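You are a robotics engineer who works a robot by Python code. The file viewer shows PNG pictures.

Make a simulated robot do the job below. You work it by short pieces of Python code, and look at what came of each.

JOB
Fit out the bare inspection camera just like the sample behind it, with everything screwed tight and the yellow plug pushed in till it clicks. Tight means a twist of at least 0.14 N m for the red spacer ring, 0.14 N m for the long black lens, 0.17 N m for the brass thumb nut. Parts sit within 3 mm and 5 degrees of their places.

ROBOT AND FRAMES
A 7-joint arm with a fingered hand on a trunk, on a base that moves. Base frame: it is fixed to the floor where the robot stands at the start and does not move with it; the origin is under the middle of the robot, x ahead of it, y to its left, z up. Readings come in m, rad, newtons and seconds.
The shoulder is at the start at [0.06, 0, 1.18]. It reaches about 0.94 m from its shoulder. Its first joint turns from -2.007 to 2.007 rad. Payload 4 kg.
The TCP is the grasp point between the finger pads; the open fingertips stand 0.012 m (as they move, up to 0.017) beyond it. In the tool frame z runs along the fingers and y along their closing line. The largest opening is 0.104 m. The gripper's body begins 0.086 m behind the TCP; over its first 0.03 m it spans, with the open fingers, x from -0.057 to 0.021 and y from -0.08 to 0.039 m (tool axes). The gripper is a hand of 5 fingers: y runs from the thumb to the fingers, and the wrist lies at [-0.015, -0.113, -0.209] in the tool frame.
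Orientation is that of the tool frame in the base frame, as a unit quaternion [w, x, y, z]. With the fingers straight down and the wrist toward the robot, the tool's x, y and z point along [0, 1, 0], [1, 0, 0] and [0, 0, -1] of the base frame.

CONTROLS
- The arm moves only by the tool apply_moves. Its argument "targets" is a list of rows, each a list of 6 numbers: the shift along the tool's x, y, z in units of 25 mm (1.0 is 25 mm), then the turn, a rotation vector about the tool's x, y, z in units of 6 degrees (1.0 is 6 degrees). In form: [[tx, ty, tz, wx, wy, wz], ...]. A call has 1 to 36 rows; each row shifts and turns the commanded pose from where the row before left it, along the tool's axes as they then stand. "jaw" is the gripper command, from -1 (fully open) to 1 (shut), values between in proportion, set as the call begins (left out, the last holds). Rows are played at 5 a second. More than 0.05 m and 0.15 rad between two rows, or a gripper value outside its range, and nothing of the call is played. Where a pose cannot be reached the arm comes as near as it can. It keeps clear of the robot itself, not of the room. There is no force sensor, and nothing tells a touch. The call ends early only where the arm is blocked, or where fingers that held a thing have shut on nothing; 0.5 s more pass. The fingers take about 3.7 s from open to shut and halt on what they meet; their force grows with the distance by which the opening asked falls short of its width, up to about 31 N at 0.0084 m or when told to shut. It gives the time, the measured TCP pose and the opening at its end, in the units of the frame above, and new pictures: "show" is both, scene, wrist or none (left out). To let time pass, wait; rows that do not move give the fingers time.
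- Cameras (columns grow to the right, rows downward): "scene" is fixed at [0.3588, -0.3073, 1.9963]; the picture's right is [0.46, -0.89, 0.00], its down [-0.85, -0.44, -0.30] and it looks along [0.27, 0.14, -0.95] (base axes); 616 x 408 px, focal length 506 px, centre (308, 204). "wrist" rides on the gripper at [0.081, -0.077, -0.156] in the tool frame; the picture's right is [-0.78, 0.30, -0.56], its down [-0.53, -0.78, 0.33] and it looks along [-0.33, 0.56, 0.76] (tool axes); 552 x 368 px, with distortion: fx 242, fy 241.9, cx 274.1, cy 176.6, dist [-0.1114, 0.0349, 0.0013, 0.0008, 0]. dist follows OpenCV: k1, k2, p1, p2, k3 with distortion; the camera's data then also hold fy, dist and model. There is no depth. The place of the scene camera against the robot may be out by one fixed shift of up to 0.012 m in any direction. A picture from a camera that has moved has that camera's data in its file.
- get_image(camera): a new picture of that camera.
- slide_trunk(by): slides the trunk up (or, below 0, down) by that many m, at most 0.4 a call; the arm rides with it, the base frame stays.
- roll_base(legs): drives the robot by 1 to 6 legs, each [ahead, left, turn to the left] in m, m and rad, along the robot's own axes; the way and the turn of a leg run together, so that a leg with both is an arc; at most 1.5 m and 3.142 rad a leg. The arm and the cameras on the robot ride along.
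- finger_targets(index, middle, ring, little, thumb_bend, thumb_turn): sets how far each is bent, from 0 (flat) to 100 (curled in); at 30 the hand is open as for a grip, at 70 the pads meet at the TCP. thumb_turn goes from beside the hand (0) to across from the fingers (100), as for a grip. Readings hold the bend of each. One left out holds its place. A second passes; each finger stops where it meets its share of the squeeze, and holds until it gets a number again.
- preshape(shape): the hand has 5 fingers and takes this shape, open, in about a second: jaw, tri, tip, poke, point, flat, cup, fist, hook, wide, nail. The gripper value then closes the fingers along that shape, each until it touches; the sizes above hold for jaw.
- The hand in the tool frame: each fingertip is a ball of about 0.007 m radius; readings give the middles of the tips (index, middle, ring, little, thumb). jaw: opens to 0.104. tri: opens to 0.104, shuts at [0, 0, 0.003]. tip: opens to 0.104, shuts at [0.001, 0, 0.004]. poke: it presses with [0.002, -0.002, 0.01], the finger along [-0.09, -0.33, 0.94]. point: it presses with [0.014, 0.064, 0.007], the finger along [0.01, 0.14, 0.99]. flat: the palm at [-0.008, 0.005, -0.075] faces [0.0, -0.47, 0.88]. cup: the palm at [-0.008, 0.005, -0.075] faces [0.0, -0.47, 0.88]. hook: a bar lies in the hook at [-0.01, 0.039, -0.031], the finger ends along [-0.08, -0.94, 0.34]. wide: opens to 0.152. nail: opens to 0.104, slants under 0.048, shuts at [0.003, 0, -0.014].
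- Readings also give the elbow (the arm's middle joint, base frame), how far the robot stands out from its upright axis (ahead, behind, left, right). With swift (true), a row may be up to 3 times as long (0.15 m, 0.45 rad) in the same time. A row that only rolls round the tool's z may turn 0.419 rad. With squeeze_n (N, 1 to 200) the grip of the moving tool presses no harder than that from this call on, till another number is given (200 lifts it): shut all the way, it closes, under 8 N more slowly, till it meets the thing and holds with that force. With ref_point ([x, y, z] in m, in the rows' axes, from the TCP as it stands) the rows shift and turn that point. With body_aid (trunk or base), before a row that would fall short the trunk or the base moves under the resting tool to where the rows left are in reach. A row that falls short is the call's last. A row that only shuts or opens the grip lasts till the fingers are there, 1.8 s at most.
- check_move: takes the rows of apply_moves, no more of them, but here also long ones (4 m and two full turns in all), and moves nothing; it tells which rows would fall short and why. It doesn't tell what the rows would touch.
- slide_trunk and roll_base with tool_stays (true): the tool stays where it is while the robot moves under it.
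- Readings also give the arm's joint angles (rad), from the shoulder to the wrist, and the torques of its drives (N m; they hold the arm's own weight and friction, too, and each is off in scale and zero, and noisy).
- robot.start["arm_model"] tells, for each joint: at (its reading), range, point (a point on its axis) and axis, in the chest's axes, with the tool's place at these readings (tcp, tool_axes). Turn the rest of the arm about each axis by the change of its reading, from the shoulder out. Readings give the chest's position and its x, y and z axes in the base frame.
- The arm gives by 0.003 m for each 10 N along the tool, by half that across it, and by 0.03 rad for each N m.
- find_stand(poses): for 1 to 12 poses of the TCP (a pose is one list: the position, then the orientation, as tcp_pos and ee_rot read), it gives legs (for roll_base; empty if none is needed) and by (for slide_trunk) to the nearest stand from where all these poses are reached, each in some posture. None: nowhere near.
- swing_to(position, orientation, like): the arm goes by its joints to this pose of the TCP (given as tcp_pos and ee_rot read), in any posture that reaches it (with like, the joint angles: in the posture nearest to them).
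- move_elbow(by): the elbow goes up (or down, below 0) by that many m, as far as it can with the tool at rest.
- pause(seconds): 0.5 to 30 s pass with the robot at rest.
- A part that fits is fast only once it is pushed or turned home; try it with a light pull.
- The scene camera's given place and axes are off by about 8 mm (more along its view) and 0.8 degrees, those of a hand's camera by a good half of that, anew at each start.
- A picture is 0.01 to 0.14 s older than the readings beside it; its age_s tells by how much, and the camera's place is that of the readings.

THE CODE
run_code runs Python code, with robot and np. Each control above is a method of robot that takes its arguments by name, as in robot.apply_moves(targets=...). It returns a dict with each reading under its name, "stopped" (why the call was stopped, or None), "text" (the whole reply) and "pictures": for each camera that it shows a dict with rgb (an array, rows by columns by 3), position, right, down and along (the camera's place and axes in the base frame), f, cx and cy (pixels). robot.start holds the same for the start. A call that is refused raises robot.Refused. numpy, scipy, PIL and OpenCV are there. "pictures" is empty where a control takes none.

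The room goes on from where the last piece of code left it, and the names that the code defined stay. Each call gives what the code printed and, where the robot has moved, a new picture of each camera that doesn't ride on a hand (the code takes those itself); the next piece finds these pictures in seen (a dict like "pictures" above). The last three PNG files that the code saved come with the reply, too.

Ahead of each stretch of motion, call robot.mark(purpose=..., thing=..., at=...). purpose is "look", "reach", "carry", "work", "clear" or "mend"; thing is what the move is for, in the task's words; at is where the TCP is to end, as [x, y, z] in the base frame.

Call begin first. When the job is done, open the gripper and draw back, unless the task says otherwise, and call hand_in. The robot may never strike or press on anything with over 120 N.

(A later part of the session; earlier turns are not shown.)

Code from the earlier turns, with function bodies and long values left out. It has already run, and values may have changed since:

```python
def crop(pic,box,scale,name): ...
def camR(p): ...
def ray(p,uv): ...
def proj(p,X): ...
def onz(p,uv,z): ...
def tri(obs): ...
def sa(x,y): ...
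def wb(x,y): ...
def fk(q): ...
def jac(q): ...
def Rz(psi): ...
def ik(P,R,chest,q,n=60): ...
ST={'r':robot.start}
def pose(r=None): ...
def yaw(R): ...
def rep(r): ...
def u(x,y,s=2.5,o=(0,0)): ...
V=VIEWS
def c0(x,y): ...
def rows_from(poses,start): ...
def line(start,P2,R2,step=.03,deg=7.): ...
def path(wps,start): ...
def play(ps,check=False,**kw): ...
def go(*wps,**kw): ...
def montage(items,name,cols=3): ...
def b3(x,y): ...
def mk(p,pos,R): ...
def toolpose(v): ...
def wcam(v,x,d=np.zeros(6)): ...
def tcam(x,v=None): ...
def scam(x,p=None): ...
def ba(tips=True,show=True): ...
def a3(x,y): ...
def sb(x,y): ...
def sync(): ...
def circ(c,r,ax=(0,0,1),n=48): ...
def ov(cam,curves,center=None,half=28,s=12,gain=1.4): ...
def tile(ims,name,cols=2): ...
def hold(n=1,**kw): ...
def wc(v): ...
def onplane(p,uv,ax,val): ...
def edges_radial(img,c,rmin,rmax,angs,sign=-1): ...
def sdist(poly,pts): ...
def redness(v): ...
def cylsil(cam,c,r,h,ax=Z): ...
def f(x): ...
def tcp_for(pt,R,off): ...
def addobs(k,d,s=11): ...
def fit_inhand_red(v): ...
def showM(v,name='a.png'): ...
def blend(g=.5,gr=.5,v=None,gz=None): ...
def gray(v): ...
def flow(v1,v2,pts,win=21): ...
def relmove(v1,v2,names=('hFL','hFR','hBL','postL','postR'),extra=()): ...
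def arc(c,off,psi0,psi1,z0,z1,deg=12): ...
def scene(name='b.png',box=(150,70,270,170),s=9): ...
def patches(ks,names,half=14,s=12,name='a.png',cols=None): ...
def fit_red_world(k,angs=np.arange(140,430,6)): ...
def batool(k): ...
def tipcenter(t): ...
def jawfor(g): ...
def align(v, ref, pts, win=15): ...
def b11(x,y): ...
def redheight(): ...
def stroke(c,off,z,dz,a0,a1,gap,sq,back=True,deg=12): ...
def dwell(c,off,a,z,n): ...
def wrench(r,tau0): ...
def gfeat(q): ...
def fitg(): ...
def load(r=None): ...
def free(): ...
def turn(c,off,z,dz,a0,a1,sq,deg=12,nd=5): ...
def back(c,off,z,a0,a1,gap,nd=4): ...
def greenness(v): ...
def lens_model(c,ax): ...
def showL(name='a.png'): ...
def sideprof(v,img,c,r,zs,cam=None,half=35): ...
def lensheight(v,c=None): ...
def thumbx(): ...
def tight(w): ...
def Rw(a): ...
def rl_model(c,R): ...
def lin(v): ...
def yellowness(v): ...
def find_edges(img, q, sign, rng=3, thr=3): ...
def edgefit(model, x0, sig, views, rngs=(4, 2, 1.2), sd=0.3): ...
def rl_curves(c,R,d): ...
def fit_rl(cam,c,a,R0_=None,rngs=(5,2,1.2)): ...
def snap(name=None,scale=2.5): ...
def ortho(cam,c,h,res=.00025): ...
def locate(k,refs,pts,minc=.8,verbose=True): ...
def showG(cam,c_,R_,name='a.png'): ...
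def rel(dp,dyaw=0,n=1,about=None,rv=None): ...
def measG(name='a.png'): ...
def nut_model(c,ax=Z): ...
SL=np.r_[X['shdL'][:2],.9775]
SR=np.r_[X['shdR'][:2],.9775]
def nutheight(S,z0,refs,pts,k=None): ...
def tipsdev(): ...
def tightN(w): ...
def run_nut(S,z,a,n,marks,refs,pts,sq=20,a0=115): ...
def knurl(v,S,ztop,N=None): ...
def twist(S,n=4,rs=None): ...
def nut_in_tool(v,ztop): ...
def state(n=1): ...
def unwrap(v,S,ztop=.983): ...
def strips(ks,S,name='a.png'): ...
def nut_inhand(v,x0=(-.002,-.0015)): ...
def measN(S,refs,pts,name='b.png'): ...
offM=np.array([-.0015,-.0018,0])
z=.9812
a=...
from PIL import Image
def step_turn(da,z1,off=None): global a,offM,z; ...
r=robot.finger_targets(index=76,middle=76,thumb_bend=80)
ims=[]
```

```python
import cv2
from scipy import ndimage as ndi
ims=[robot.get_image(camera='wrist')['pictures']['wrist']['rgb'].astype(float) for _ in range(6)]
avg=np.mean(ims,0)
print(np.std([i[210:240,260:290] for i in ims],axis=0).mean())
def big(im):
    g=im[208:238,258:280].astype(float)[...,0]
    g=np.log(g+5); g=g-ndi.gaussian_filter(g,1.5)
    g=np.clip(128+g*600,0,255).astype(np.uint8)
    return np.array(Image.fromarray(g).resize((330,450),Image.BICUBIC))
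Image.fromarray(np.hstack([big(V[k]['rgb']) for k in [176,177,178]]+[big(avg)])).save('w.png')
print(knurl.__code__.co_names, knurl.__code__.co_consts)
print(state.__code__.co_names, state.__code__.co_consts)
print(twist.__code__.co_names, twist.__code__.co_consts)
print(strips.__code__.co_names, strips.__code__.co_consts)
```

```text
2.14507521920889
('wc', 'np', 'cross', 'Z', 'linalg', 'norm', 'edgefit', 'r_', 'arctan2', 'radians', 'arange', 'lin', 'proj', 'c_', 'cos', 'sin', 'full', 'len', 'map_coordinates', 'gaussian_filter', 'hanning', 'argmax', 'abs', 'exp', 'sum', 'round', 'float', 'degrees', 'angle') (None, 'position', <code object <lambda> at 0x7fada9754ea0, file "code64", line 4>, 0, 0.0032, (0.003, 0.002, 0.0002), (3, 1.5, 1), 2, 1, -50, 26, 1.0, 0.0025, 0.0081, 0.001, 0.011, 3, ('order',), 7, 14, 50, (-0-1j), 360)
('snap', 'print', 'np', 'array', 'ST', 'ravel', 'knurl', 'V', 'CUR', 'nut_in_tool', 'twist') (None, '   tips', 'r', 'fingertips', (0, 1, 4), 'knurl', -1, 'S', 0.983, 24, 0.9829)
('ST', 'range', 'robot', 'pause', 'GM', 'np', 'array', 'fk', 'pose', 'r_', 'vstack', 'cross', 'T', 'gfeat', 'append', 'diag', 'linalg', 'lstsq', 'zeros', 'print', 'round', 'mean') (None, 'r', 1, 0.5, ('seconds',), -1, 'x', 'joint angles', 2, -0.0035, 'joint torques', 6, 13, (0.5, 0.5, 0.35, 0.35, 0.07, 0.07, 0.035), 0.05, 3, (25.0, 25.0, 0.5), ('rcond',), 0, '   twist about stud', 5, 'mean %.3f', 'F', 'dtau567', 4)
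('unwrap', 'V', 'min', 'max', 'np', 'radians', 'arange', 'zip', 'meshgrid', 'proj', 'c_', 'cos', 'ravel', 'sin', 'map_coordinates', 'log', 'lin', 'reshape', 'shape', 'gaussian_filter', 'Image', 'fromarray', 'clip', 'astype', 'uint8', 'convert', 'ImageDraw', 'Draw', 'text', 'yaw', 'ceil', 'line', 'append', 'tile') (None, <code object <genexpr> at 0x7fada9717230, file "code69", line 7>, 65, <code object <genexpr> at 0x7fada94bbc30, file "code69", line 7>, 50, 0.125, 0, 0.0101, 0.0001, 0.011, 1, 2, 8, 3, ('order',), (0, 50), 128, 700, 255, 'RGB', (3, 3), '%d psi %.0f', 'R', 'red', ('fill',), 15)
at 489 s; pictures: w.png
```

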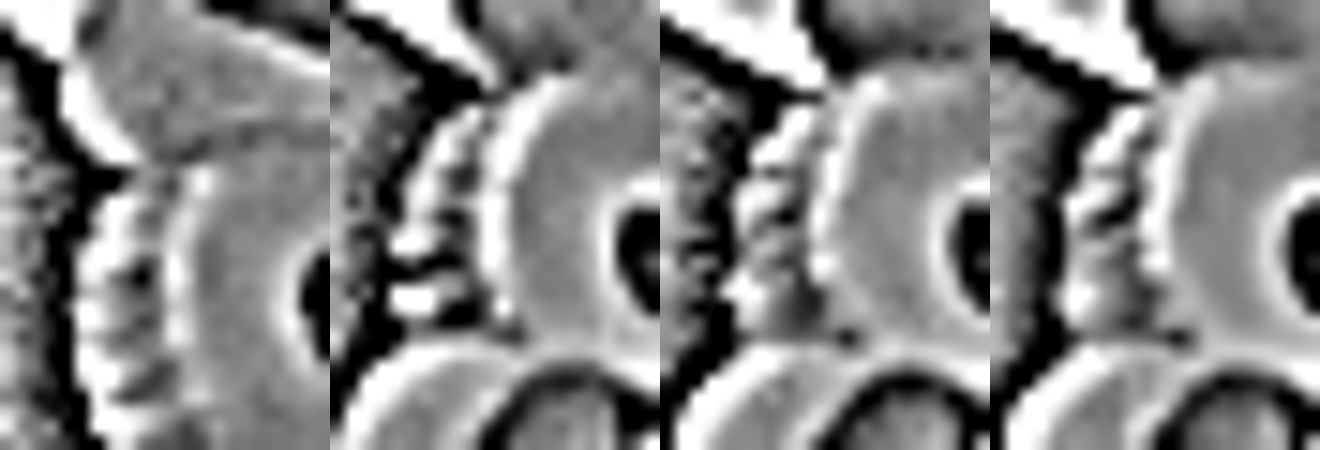

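```python
step_turn(8,0.9825)
if ST['r']['finger_gap']>0.012:
    step_turn(8,0.9825)
strips([174,177,178]+list(range(179,len(V))),SR)
Image.fromarray(V[-1]['rgb'][170:290,220:360]).resize((980,840),Image.LANCZOS).save('w.png')
```

```text
t 489.9 stop None P [0.7172 0.1034 0.9824] psi -5.2 z [-0.003 -0.006 -1.   ] gap 0.0156 bend [57.0, 65.0, 95.0, 96.0, 68.0, 100.0] 
   q [-0.695, 0.541, -0.506, 1.602, 0.005, 0.457, 0.415] tau [-0.26, -14.58, -3.06, -10.57, 0.02, -2.56, 0.4] elb [0.2989, 0.067, 1.3578]
   rows 2 err mm [-2.6 -1.3 -0.1] deg [-0.32  0.18 -0.19]
a -5 [57.0, 65.0, 95.0, 96.0, 68.0, 100.0] 0.0156
view 179
   tips [ 0.0059  0.0163  0.0074 -0.0111  0.0122  0.006   0.0027 -0.0141  0.0041] knurl (12.0, 159)
   nut in tool mm [-0.2  0.6 -1.2]
   twist about stud [0.07 0.07 0.05 0.09 0.06 0.12 0.08 0.08] mean 0.079 F [ 8.8  1.9 -1.9] dtau567 [ 0.14 -1.69  0.25]
t 494.3 stop None P [0.7171 0.1032 0.9823] psi -12.9 z [-0.01   0.003 -1.   ] gap 0.0152 bend [57.0, 65.0, 95.0, 96.0, 68.0, 100.0] 
   q [-0.791, 0.579, -0.616, 1.58, -0.014, 0.515, 0.586] tau [0.45, -14.57, -4.7, -10.89, -0.35, -2.43, 0.4] elb [0.2967, 0.0854, 1.3523]
   rows 2 err mm [-2.9 -1.2 -0.2] deg [0.14 0.55 0.09]
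a -13 [57.0, 65.0, 95.0, 96.0, 68.0, 100.0] 0.0152
view 180
   tips [ 0.0059  0.0163  0.0074 -0.0111  0.0122  0.006   0.0006 -0.0137  0.0034] knurl (1.8, 281)
   nut in tool mm [-0.3  0.9 -0.8]
   twist about stud [0.1  0.09 0.08 0.09 0.15 0.07 0.07 0.09] mean 0.092 F [ 9.5  0.5 -1.5] dtau567 [-0.04 -1.74  0.27]
at 498 s; pictures: scene, a.png, w.png
```

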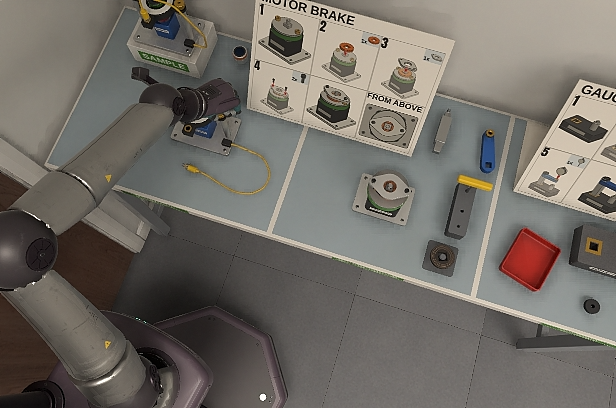

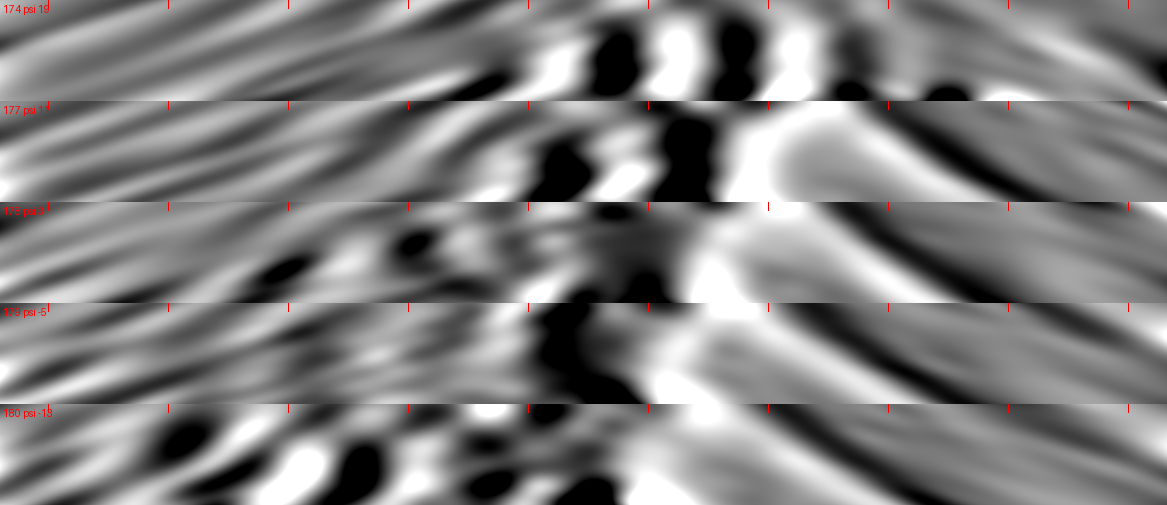

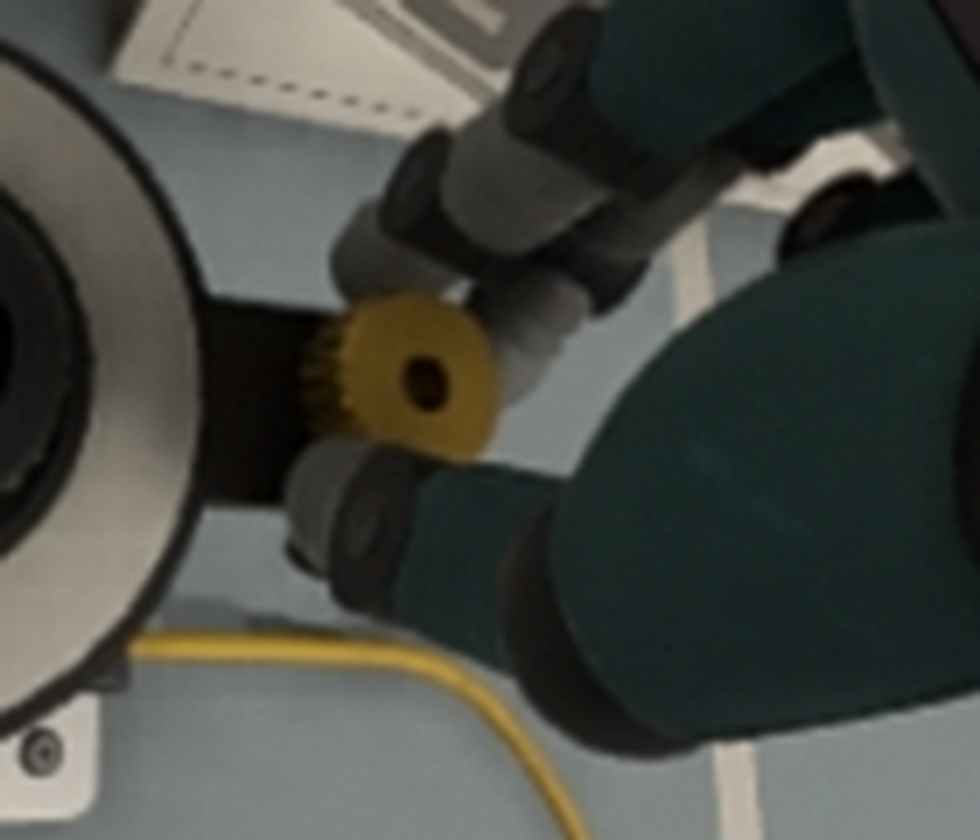

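```python
print(V[-1].keys())
import io,contextlib
for k in range(120,len(V)):
    v=V[k]
    P=v['P']; 
    S=SL if np.linalg.norm(P[:2]-SL[:2])<0.01 else (SR if np.linalg.norm(P[:2]-SR[:2])<0.01 else None)
    if S is None: continue
    f=io.StringIO()
    with contextlib.redirect_stdout(f):
        try: nut_in_tool(v,S,0.9829)
        except Exception as e: print('E',e)
    print(k,'L' if S is SL else 'R','psi %.0f'%yaw(v['R']),'z %.4f'%P[2],f.getvalue().strip(), np.round(np.array(v['tips'])[[0,1,4]].ravel()*1e3,1) if 'tips' in v else '')
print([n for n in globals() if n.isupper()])
```

```text
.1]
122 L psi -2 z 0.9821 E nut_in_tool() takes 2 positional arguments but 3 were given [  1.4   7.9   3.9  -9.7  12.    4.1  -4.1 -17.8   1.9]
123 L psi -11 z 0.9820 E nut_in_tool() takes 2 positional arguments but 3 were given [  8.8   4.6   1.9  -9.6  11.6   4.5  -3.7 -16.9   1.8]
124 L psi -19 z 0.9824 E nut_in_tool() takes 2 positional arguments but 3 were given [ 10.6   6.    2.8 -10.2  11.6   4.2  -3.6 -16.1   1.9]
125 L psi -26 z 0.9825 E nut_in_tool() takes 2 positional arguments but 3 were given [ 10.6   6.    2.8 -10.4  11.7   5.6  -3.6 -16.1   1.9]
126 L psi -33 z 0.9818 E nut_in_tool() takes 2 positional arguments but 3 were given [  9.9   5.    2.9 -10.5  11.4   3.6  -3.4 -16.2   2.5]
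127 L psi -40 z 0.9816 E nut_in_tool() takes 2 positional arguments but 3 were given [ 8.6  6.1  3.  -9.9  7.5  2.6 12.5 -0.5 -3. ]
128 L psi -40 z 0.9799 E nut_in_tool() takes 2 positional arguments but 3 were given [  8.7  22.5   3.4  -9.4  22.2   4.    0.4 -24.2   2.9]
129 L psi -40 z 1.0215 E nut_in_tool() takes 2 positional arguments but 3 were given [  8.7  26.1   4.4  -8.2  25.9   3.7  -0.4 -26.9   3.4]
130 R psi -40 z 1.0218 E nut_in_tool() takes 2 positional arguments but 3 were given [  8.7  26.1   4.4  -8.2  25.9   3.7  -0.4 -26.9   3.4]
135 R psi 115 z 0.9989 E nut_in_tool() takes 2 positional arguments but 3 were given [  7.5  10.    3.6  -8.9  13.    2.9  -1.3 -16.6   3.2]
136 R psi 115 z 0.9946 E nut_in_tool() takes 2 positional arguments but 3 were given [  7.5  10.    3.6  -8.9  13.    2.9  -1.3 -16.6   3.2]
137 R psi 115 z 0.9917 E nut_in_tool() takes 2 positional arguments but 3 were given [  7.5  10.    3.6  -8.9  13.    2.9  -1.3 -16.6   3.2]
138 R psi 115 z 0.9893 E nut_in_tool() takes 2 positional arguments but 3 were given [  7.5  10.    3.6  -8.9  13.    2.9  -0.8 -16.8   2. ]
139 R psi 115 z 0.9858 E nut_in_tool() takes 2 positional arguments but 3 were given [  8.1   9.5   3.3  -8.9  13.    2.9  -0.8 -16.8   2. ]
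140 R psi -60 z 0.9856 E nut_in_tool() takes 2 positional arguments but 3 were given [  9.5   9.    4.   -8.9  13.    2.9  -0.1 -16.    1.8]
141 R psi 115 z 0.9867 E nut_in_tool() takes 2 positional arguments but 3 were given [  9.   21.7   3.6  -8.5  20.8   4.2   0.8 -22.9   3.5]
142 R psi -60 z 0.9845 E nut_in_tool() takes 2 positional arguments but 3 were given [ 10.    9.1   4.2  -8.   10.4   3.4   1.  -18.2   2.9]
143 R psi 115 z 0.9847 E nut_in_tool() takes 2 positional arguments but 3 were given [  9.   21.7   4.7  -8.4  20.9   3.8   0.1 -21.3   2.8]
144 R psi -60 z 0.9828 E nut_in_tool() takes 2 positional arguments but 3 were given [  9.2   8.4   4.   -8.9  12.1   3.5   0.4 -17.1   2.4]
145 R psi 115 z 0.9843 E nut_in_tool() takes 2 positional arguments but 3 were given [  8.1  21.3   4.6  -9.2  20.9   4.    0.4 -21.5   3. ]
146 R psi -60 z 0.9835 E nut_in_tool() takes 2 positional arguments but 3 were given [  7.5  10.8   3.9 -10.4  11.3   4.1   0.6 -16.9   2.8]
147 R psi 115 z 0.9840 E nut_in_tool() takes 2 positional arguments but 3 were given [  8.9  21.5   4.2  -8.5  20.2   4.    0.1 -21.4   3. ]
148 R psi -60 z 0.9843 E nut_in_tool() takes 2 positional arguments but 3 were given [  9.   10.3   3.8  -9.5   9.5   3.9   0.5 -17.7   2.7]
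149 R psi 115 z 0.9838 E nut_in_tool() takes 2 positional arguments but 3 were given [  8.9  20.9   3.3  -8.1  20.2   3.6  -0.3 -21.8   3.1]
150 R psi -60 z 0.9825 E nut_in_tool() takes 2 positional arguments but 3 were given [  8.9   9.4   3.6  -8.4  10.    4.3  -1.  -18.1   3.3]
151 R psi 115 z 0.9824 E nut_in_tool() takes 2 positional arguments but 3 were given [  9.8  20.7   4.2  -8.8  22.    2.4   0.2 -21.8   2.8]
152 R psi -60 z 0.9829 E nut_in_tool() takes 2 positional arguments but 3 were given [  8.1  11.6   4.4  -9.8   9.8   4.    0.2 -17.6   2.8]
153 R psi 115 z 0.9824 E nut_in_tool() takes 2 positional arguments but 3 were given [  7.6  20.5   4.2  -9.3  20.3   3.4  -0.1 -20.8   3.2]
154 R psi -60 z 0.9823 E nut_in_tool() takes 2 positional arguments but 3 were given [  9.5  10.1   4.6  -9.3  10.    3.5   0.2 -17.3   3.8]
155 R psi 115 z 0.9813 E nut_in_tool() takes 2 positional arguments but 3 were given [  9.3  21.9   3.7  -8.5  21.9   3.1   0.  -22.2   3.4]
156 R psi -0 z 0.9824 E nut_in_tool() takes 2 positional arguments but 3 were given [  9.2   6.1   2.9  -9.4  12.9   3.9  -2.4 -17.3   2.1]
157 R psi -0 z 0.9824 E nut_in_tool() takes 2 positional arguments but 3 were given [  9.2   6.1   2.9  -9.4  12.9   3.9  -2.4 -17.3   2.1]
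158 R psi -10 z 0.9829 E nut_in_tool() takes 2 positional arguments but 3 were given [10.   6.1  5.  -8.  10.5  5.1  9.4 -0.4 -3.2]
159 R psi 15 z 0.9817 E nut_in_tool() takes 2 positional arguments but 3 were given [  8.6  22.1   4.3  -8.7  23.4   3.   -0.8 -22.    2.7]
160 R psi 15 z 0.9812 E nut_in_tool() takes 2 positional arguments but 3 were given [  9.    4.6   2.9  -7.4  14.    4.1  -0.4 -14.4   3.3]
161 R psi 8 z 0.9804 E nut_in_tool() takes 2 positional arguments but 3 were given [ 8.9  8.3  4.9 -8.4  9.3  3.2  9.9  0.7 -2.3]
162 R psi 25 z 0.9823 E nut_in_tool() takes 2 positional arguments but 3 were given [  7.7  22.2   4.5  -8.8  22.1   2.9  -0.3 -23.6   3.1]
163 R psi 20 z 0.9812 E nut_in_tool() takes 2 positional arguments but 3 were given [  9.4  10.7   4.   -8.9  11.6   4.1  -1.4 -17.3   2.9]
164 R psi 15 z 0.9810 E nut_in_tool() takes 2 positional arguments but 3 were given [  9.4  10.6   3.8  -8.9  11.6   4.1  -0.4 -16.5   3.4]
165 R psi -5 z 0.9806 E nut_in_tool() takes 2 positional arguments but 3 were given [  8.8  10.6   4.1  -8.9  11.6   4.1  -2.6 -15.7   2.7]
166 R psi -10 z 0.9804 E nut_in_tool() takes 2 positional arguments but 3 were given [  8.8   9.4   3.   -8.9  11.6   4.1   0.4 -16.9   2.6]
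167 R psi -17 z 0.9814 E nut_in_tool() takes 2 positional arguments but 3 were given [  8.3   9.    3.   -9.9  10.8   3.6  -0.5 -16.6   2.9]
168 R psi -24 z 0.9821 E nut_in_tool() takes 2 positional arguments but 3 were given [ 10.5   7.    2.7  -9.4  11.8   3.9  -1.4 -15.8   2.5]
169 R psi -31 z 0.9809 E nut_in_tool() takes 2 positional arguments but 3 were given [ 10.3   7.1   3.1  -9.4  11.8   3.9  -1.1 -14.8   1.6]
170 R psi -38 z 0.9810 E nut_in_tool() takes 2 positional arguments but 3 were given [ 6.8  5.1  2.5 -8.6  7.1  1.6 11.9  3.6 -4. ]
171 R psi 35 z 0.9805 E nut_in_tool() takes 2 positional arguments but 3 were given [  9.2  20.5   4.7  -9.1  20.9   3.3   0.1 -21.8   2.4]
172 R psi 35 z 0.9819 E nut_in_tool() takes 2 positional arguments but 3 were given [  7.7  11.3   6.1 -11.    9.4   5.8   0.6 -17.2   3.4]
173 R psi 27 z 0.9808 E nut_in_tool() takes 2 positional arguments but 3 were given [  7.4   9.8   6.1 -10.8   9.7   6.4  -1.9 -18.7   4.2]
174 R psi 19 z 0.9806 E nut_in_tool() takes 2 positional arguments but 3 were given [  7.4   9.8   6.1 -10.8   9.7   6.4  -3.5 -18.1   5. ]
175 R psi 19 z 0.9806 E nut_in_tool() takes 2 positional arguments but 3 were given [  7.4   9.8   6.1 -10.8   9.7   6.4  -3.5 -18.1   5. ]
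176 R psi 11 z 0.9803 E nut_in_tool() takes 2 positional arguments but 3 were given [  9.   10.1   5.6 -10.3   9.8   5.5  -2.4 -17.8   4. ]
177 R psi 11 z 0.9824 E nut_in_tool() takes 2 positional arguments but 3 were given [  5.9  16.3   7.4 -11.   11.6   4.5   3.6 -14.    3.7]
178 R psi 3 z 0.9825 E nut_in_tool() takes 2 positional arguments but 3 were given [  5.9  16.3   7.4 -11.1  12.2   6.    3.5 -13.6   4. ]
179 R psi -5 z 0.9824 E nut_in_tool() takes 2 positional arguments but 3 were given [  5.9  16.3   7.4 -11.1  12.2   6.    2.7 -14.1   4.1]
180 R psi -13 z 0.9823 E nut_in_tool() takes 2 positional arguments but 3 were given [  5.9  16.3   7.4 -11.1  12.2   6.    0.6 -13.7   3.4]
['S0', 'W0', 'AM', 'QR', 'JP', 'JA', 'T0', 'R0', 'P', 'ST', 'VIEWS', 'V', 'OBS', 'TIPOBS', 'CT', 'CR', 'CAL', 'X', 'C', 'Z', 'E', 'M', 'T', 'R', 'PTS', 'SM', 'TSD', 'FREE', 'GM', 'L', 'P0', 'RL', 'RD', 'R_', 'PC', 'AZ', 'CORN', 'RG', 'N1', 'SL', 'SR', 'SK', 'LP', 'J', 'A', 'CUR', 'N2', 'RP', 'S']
at 498 s; pictures: none, as the robot has not moved
```

```python
def step_turn(da,z1,off=None,n=3):
    global a,z,offM
    o0=np.array(offM,float); o1=o0 if off is None else np.array(off,float)
    ps=[]
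    for i in range(1,n+1):
        s=i/n
        ps+=dwell(SR,o0+(o1-o0)*s,a-da*s,z+(z1-z)*s,1)
    r=play(ps)
    a=a-da; z=z1; offM=o1
    print('a',a,r['bend'],r['finger_gap'])
    state(6)
step_turn(8,0.9825,[-0.004,0.002,0])
strips([174,177,178]+list(range(179,len(V))),SR)
Image.fromarray(V[-1]['rgb'][170:290,220:360]).resize((980,840),Image.LANCZOS).save('w.png')
```

```text
t 498.8 stop None P [0.7172 0.1063 0.9832] psi -20.9 z [-0.004 -0.008 -1.   ] gap 0.0155 bend [57.0, 63.0, 95.0, 96.0, 68.0, 100.0] 
   q [-0.894, 0.632, -0.726, 1.552, -0.038, 0.59, 0.768] tau [-1.7, -14.93, -2.94, -9.78, 0.15, -1.62, 0.41] elb [0.2886, 0.1108, 1.3385]
   rows 3 err mm [-0.3 -1.5  0.7] deg [-0.45  0.25  0.06]
a -21 [57.0, 63.0, 95.0, 96.0, 68.0, 100.0] 0.0155
view 181
   tips [ 0.0058  0.0171  0.0062 -0.0106  0.0143  0.0057 -0.0006 -0.0127  0.0041] knurl (8.1, 156)
   nut in tool mm [-1.6  2.4 -0.4]
   twist about stud [0.1  0.1  0.07 0.1  0.05 0.07] mean 0.082 F [ 4.1  4.1 -1.4] dtau567 [ 0.6  -1.08  0.27]
at 501 s; pictures: scene, a.png, w.png
```

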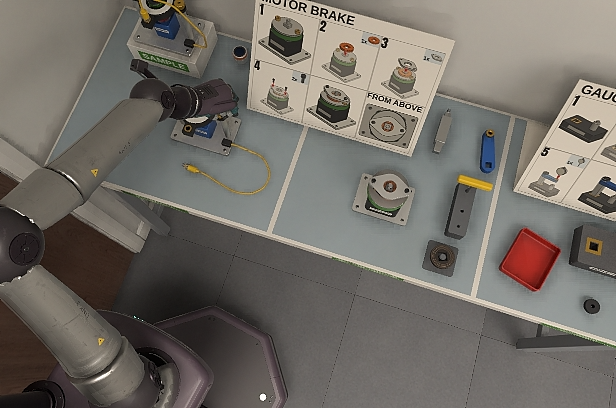

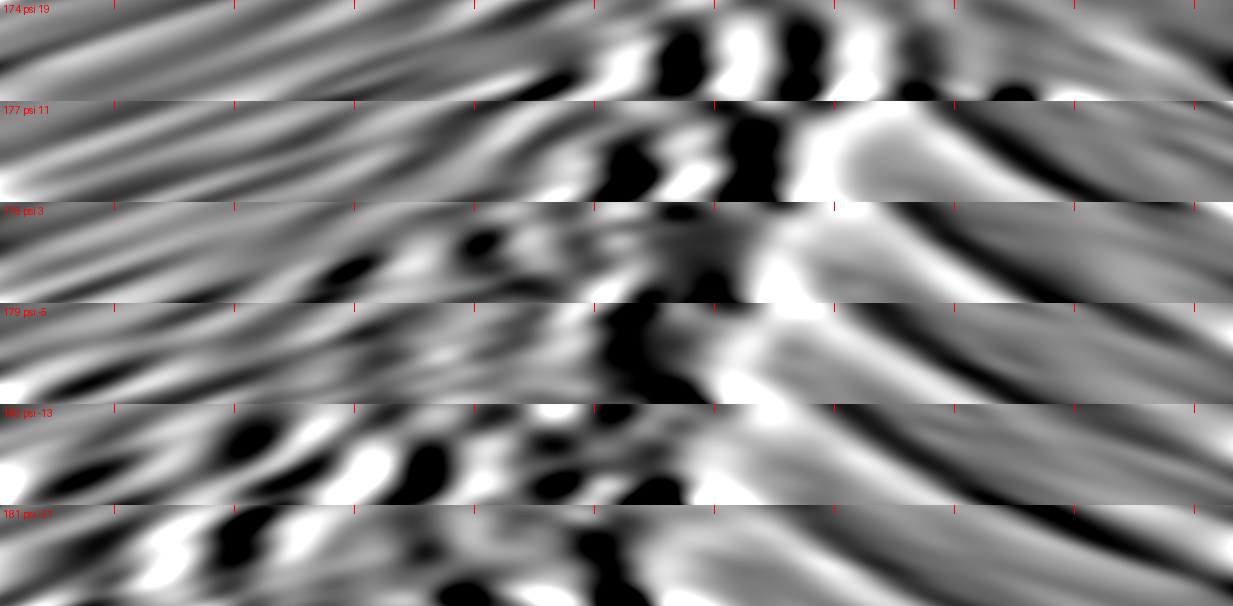

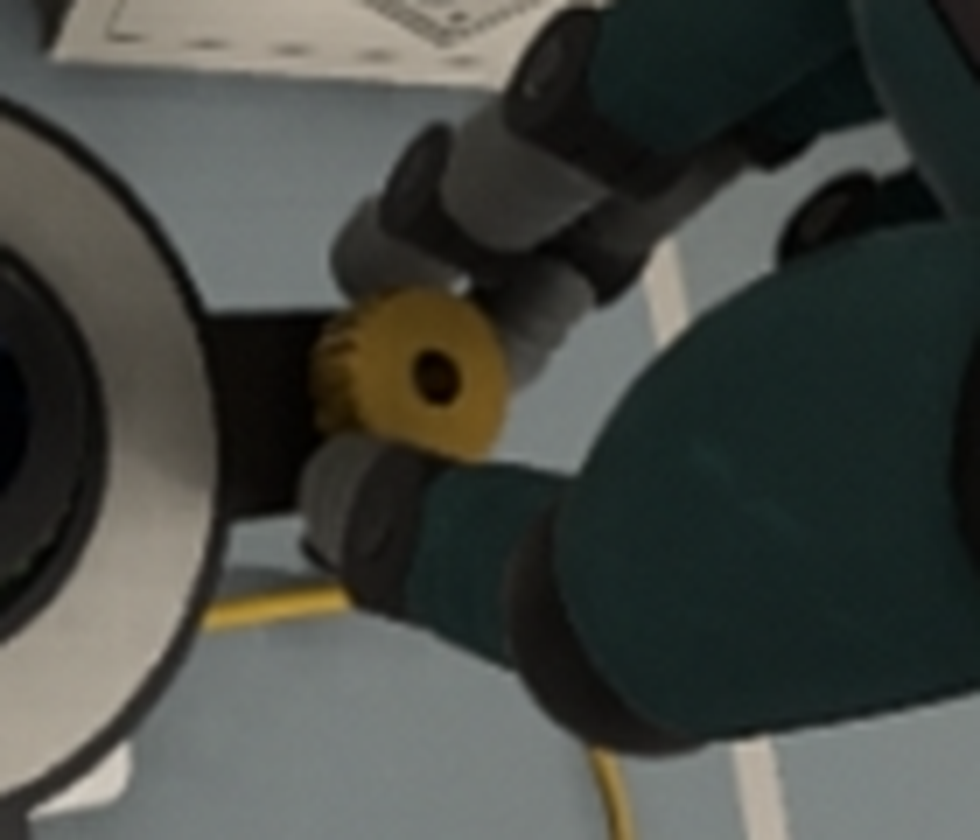

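```python
robot.mark(purpose="mend",thing="brass thumb nut",at=[0.718,0.106,0.982])
r=robot.preshape(shape='jaw'); rep(r); ST['r']=r
o0=offM.copy(); offM=np.array([-0.003,-0.001,0]); z=0.9818
ps=[]
n=7
for i in range(1,n+1):
    s=i/n
    ps+=dwell(SR,o0+(offM-o0)*s,a+(35-a)*s,0.9825+0.004*min(1,3*s),1)
ps+=dwell(SR,offM,35,0.9865,2)+dwell(SR,offM,35,0.9855,1)+dwell(SR,offM,35,0.984,1)+dwell(SR,offM,35,0.983,1)+dwell(SR,offM,35,z,1)
r=play(ps,jaw=jawfor(.03)); a=35
state(3)
Image.fromarray(V[-1]['rgb'][150:310,200:400]).resize((1000,800),Image.LANCZOS).save('w.png')
```

```text
t 502.3 stop None P [0.7182 0.1087 0.9812] psi -20.9 z [-0.001 -0.006 -1.   ] gap 0.0982 bend [31.0, 33.0, 34.0, 42.0, 34.0, 96.0] 
   q [-0.894, 0.634, -0.724, 1.546, -0.037, 0.59, 0.77] tau [-0.68, -15.6, -4.31, -7.32, -0.37, -0.71, 0.11] elb [0.289, 0.1105, 1.3413]
Traceback (most recent call last):
  File "code98", line 10, in <module>
    r=play(ps,jaw=jawfor(.03)); a=35
  File "code7", line 22, in play
    r=rep(robot.apply_moves(targets=rows,**kw));ST['cmd']=ps[-1]
          ~~~~~~~~~~~~~~~~~^^^^^^^^^^^^^^^^^^^
Refused: row 8 steps farther than a row can; nothing moved
at 502 s; pictures: scene
```

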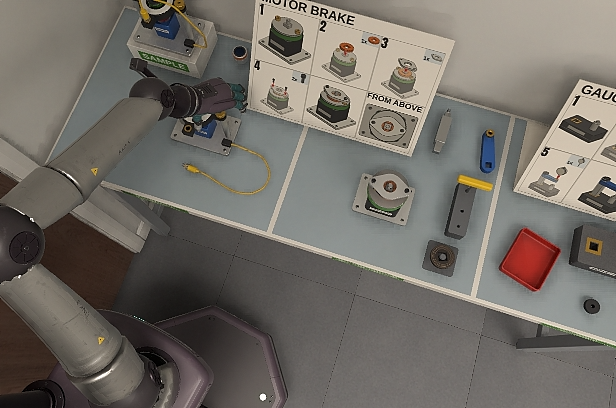

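```python
print(a,ST['cmd'][0],yaw(ST['cmd'][1]))
for P_,R__ in ps: print(P_,round(yaw(R__),2))
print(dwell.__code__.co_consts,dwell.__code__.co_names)
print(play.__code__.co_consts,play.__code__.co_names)
```

```text
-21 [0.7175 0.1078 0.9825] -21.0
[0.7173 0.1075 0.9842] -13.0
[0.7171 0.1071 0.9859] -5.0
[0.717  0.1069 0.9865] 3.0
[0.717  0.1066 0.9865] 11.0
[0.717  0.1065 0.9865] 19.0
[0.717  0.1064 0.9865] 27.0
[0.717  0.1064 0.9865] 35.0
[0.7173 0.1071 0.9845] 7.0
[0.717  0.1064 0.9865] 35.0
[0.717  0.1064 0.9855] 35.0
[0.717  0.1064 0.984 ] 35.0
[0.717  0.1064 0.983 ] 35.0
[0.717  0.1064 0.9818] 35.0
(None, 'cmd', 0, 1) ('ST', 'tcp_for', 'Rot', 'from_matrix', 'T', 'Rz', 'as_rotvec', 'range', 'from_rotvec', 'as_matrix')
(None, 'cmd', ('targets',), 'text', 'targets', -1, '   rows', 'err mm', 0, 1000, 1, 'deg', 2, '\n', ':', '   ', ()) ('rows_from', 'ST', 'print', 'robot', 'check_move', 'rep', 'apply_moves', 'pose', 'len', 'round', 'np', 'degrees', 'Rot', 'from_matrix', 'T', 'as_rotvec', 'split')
at 502 s; pictures: none, as the robot has not moved
```

```python
ps=ps[:7]+[ps[6]]+ps[8:]
r=play(ps,jaw=jawfor(.03)); a=35
state(3)
Image.fromarray(V[-1]['rgb'][150:310,200:400]).resize((1000,800),Image.LANCZOS).save('w.png')
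```

```text
t 505.2 stop None P [0.7177 0.1065 0.9818] psi 34.8 z [-0.002  0.001 -1.   ] gap 0.0305 bend [58.0, 59.0, 59.0, 58.0, 58.0, 100.0] 
   q [0.014, 0.529, 0.248, 1.566, 0.297, 0.489, -0.667] tau [-0.04, -15.45, 0.59, -7.5, 0.35, -0.77, 0.09] elb [0.3369, -0.0519, 1.3596]
   rows 13 err mm [0.7 0.1 0. ] deg [ 0.05  0.1  -0.18]
view 182
   tips [ 0.0055  0.0213  0.0044 -0.0108  0.0218  0.0031  0.0005 -0.0237  0.0029] knurl (1.0, 534)
   nut in tool mm [-2.6 -1.5 -1.2]
   twist about stud [-0.03  0.01  0.02] mean 0.001 F [ 0.3 -0.1 -0.3] dtau567 [-0.02 -0.07 -0.01]
at 506 s; pictures: scene, w.png
```

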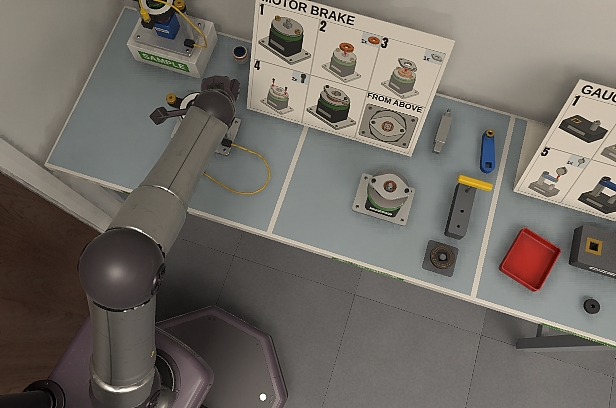

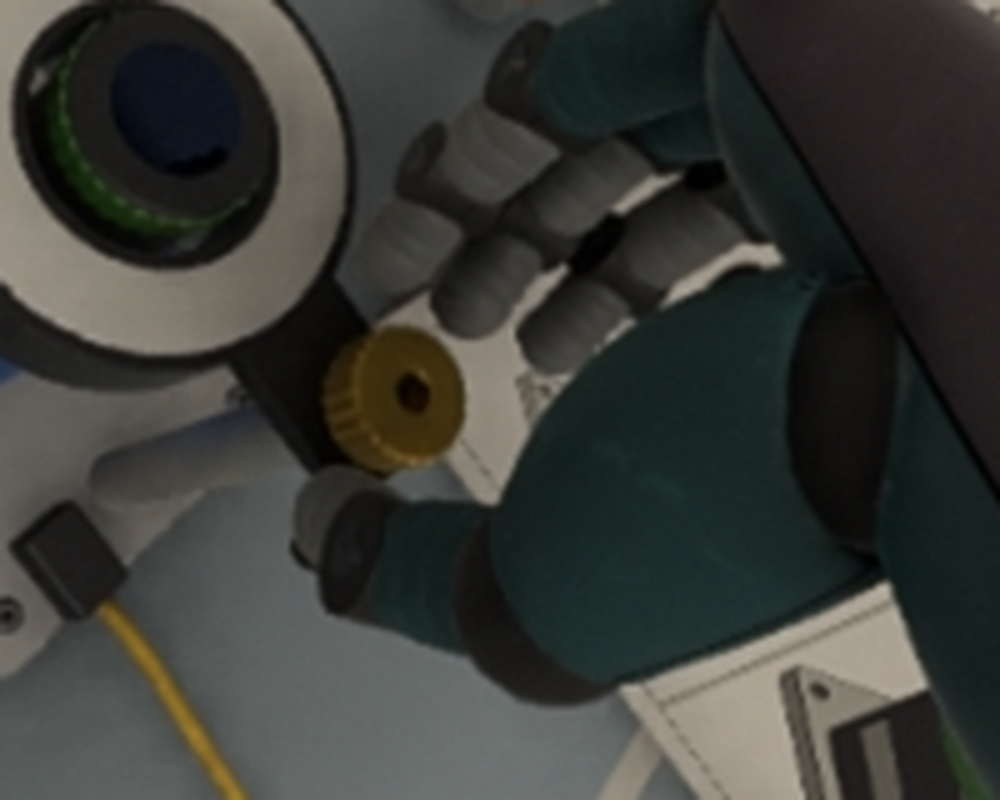

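```python
robot.mark(purpose="work",thing="brass thumb nut",at=[0.718,0.106,0.982])
ps=[ST['cmd']]*6+dwell(SR,offM,31,z,1)+dwell(SR,offM,27,z,1)
r=play(ps,jaw=1,squeeze_n=200); a=27
print(r['fingertips'])
state(5)
Image.fromarray(V[-1]['rgb'][150:310,200:400]).resize((1000,800),Image.LANCZOS).save('w.png')
```

```text
t 509.4 stop None P [0.7202 0.1098 0.983 ] psi 27.2 z [-0.001  0.005 -1.   ] gap 0.0007 bend [69.0, 67.0, 71.0, 72.0, 74.0, 98.0] 
   q [-0.096, 0.506, 0.136, 1.585, 0.255, 0.44, -0.478] tau [3.49, -15.3, -3.97, -5.16, -0.93, 0.42, -0.03] elb [0.332, -0.0352, 1.3637]
   rows 8 err mm [2.8 3.3 1.2] deg [0.32 0.08 0.23]
[[0.0039, 0.0088, 0.0043], [-0.0119, 0.0099, 0.0051], [-0.0279, 0.0002, -0.0006], [-0.0435, 0.0031, -0.012], [0.0099, 0.0047, -0.0031]]
view 183
   tips [ 0.0039  0.0088  0.0043 -0.0119  0.0099  0.0051  0.0099  0.0047 -0.0031] knurl (4.5, 331)
   nut in tool mm [-4.5 -4.5 -0.8]
   twist about stud [ 0.17 -0.01  0.04  0.01  0.01] mean 0.045 F [-11.3  -6.5   0.1] dtau567 [-0.71  2.39 -0.12]
at 511 s; pictures: scene, w.png
```

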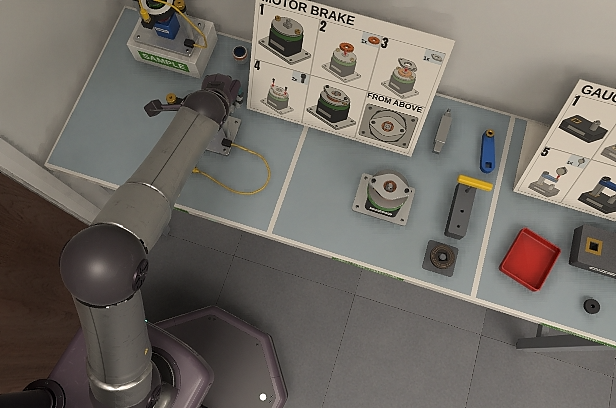

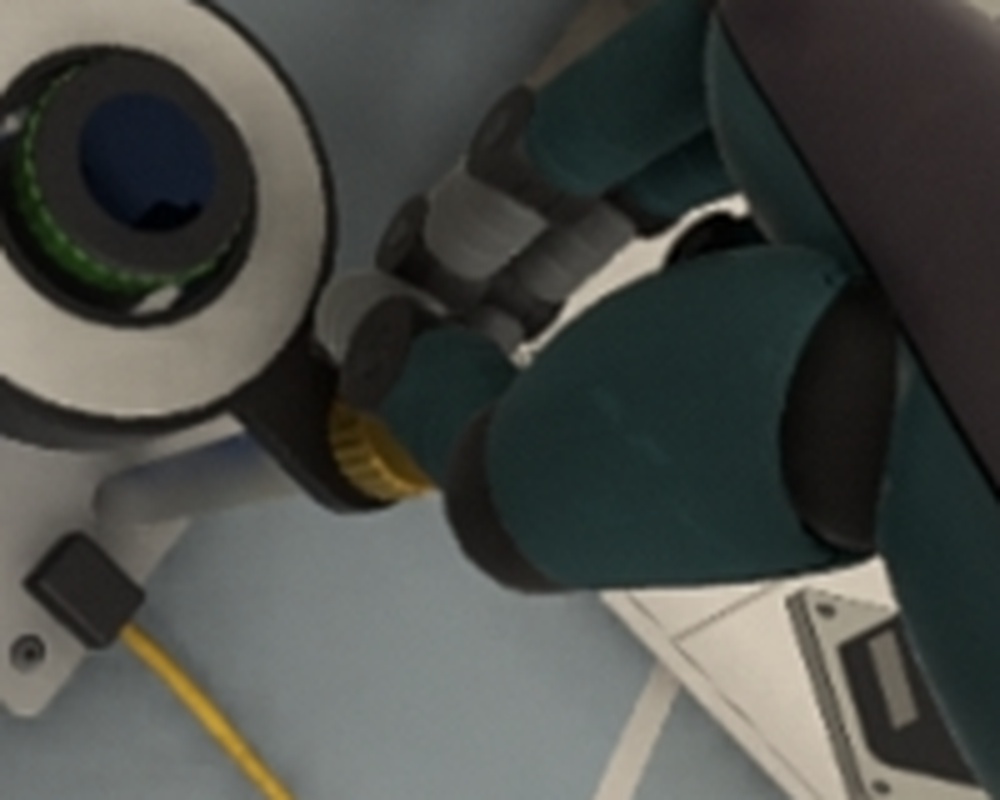

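```python
robot.mark(purpose="mend",thing="brass thumb nut",at=[0.718,0.105,0.980])
offM=np.array([-0.0012,-0.0015,0]); z=0.980
ps=[ST['cmd']]*5+dwell(SR,offM,35,z,3)
r=play(ps,jaw=jawfor(.03)); a=35
state(1)
Image.fromarray(V[-1]['rgb'][150:310,200:400]).resize((1000,800),Image.LANCZOS).save('w.png')
strips([171,172,182,len(V)-1],SR)
```

```text
t 514.1 stop None P [0.7209 0.1056 0.9786] psi 34.7 z [-0.002 -0.004 -1.   ] gap 0.0301 bend [59.0, 59.0, 58.0, 59.0, 59.0, 100.0] 
   q [0.014, 0.538, 0.246, 1.559, 0.29, 0.487, -0.661] tau [-0.25, -15.51, 0.76, -8.36, 0.4, -0.6, 0.11] elb [0.3373, -0.0525, 1.3592]
   rows 8 err mm [ 2.4  0.4 -1.4] deg [-0.2   0.11 -0.28]
view 184
   tips [ 0.0064  0.0216  0.0043 -0.0115  0.022   0.0035  0.     -0.0231  0.0032] knurl (2.7, 752)
   nut in tool mm [-0.2 -2.  -4.4]
   twist about stud [-0.05] mean -0.052 F [ 0.1  0.4 -0.1] dtau567 [ 0.08  0.04 -0.03]
at 514 s; pictures: scene, w.png, a.png
```

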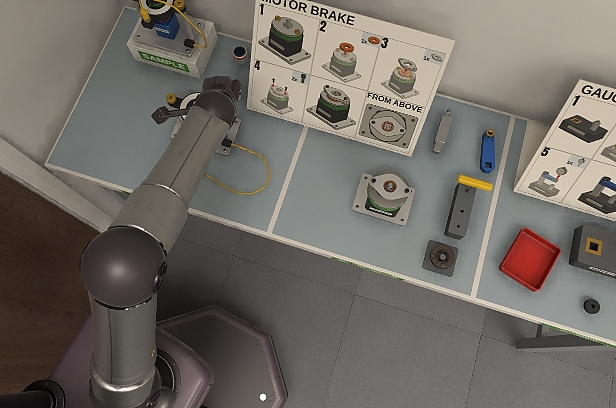

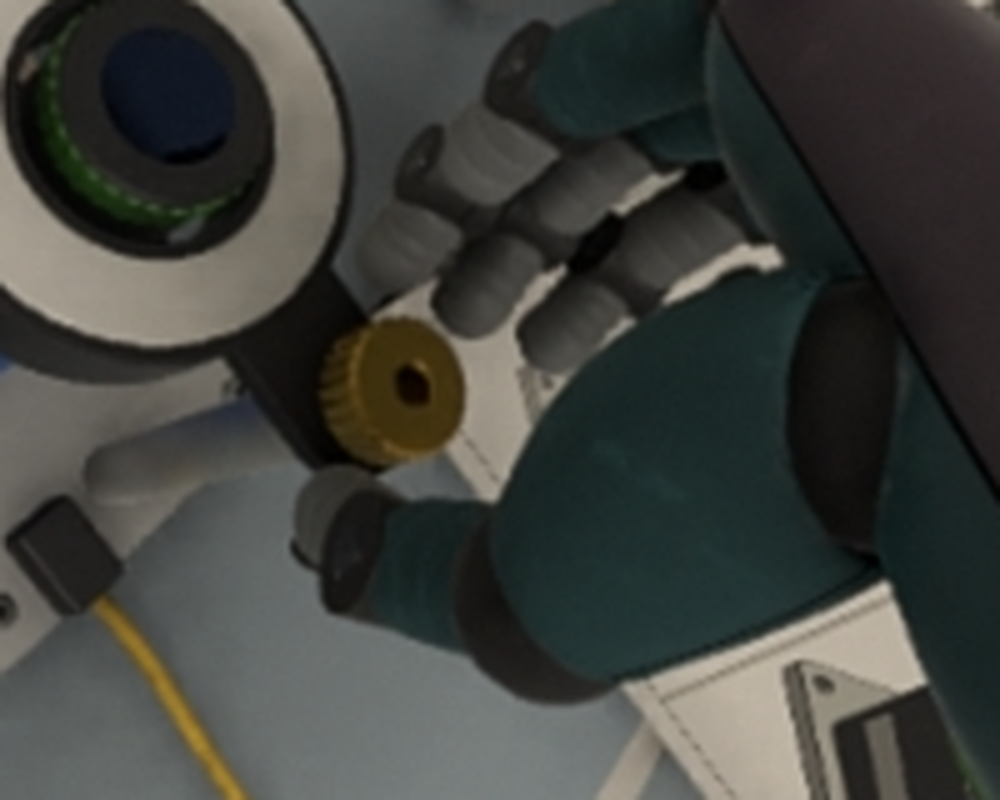

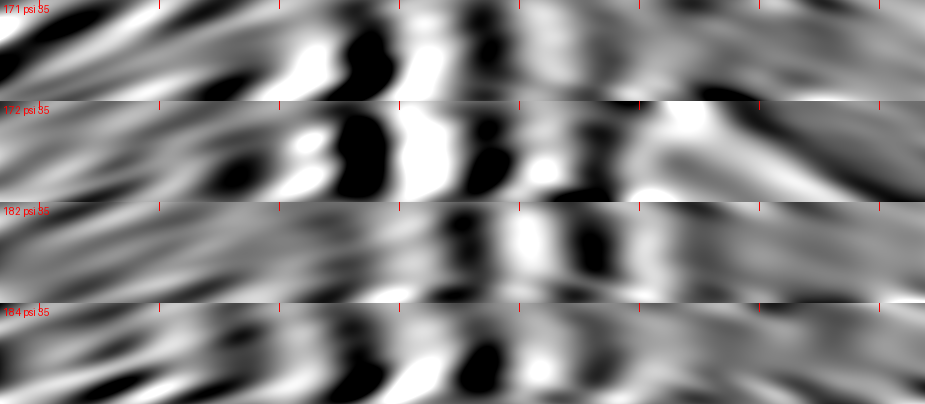

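```python
robot.mark(purpose="work",thing="brass thumb nut",at=[0.718,0.105,0.980])
ps=[ST['cmd']]*5+sum([dwell(SR,offM,x,z,1) for x in (31,27,23,19)],[])
r=play(ps,jaw=1,squeeze_n=20); a=19
print(r['fingertips'])
state(5)
Image.fromarray(V[-1]['rgb'][150:310,200:400]).resize((1000,800),Image.LANCZOS).save('w.png')
```

```text
t 517.6 stop None P [0.7194 0.1039 0.979 ] psi 18.8 z [-0.002 -0.003 -1.   ] gap 0.0116 bend [66.0, 68.0, 70.0, 70.0, 62.0, 100.0] 
   q [-0.239, 0.494, -0.023, 1.609, 0.185, 0.401, -0.253] tau [-2.16, -15.68, 0.84, -9.41, 0.54, -1.23, 0.32] elb [0.3201, -0.0122, 1.3671]
   rows 9 err mm [ 0.5 -1.1 -1. ] deg [-0.19  0.13 -0.2 ]
[[0.0071, 0.0127, 0.0035], [-0.0104, 0.0103, 0.0033], [-0.0273, 0.0071, 0.0007], [-0.0425, 0.0088, -0.0122], [-0.002, -0.0162, 0.0009]]
view 185
   tips [ 0.0071  0.0127  0.0035 -0.0104  0.0103  0.0033 -0.002  -0.0162  0.0009] knurl (2.3, 618)
   nut in tool mm [ 0.8 -1.4 -4.1]
   twist about stud [ 0.05 -0.04 -0.    0.05  0.04] mean 0.019 F [ 2.3  3.3 -0.2] dtau567 [ 0.43 -0.51  0.14]
at 520 s; pictures: scene, w.png
```

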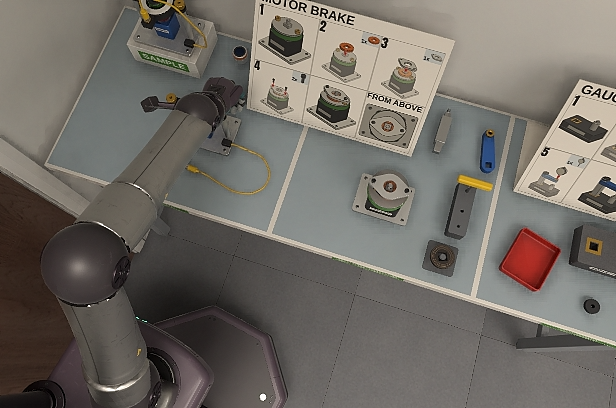

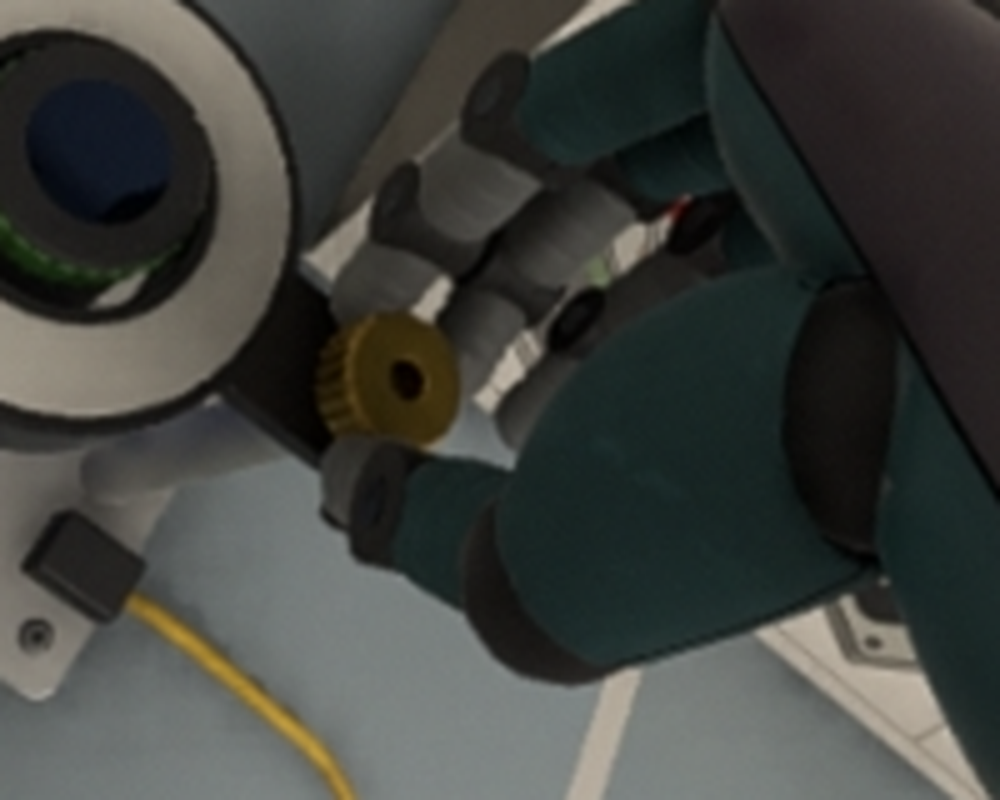

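```python
step_turn(7,0.980,[-0.004,-0.001,0])
Image.fromarray(V[-1]['rgb'][150:310,200:400]).resize((1000,800),Image.LANCZOS).save('w.png')
```

```text
t 520.8 stop None P [0.7213 0.1104 0.9793] psi 11.9 z [ 0.    -0.003 -1.   ] gap 0.0098 bend [70.0, 67.0, 70.0, 70.0, 68.0, 97.0] 
   q [-0.389, 0.496, -0.173, 1.613, 0.122, 0.393, -0.042] tau [1.08, -15.72, -3.04, -6.6, -0.44, 0.1, 0.01] elb [0.3133, 0.0133, 1.3634]
   rows 3 err mm [ 3.2  2.9 -0.7] deg [-0.16 -0.02 -0.07]
a 12 [70.0, 67.0, 70.0, 70.0, 68.0, 97.0] 0.0098
view 186
   tips [ 0.0049  0.0081  0.0027 -0.0114  0.0104  0.0035  0.0091  0.     -0.0035] knurl (1.4, 28)
   nut in tool mm [-5.9 -3.8 -2.8]
   twist about stud [ 0.04 -0.01  0.02  0.03  0.04  0.03] mean 0.027 F [-6.  -4.  -0.3] dtau567 [-0.4   1.42 -0.14]
at 523 s; pictures: scene, w.png
```

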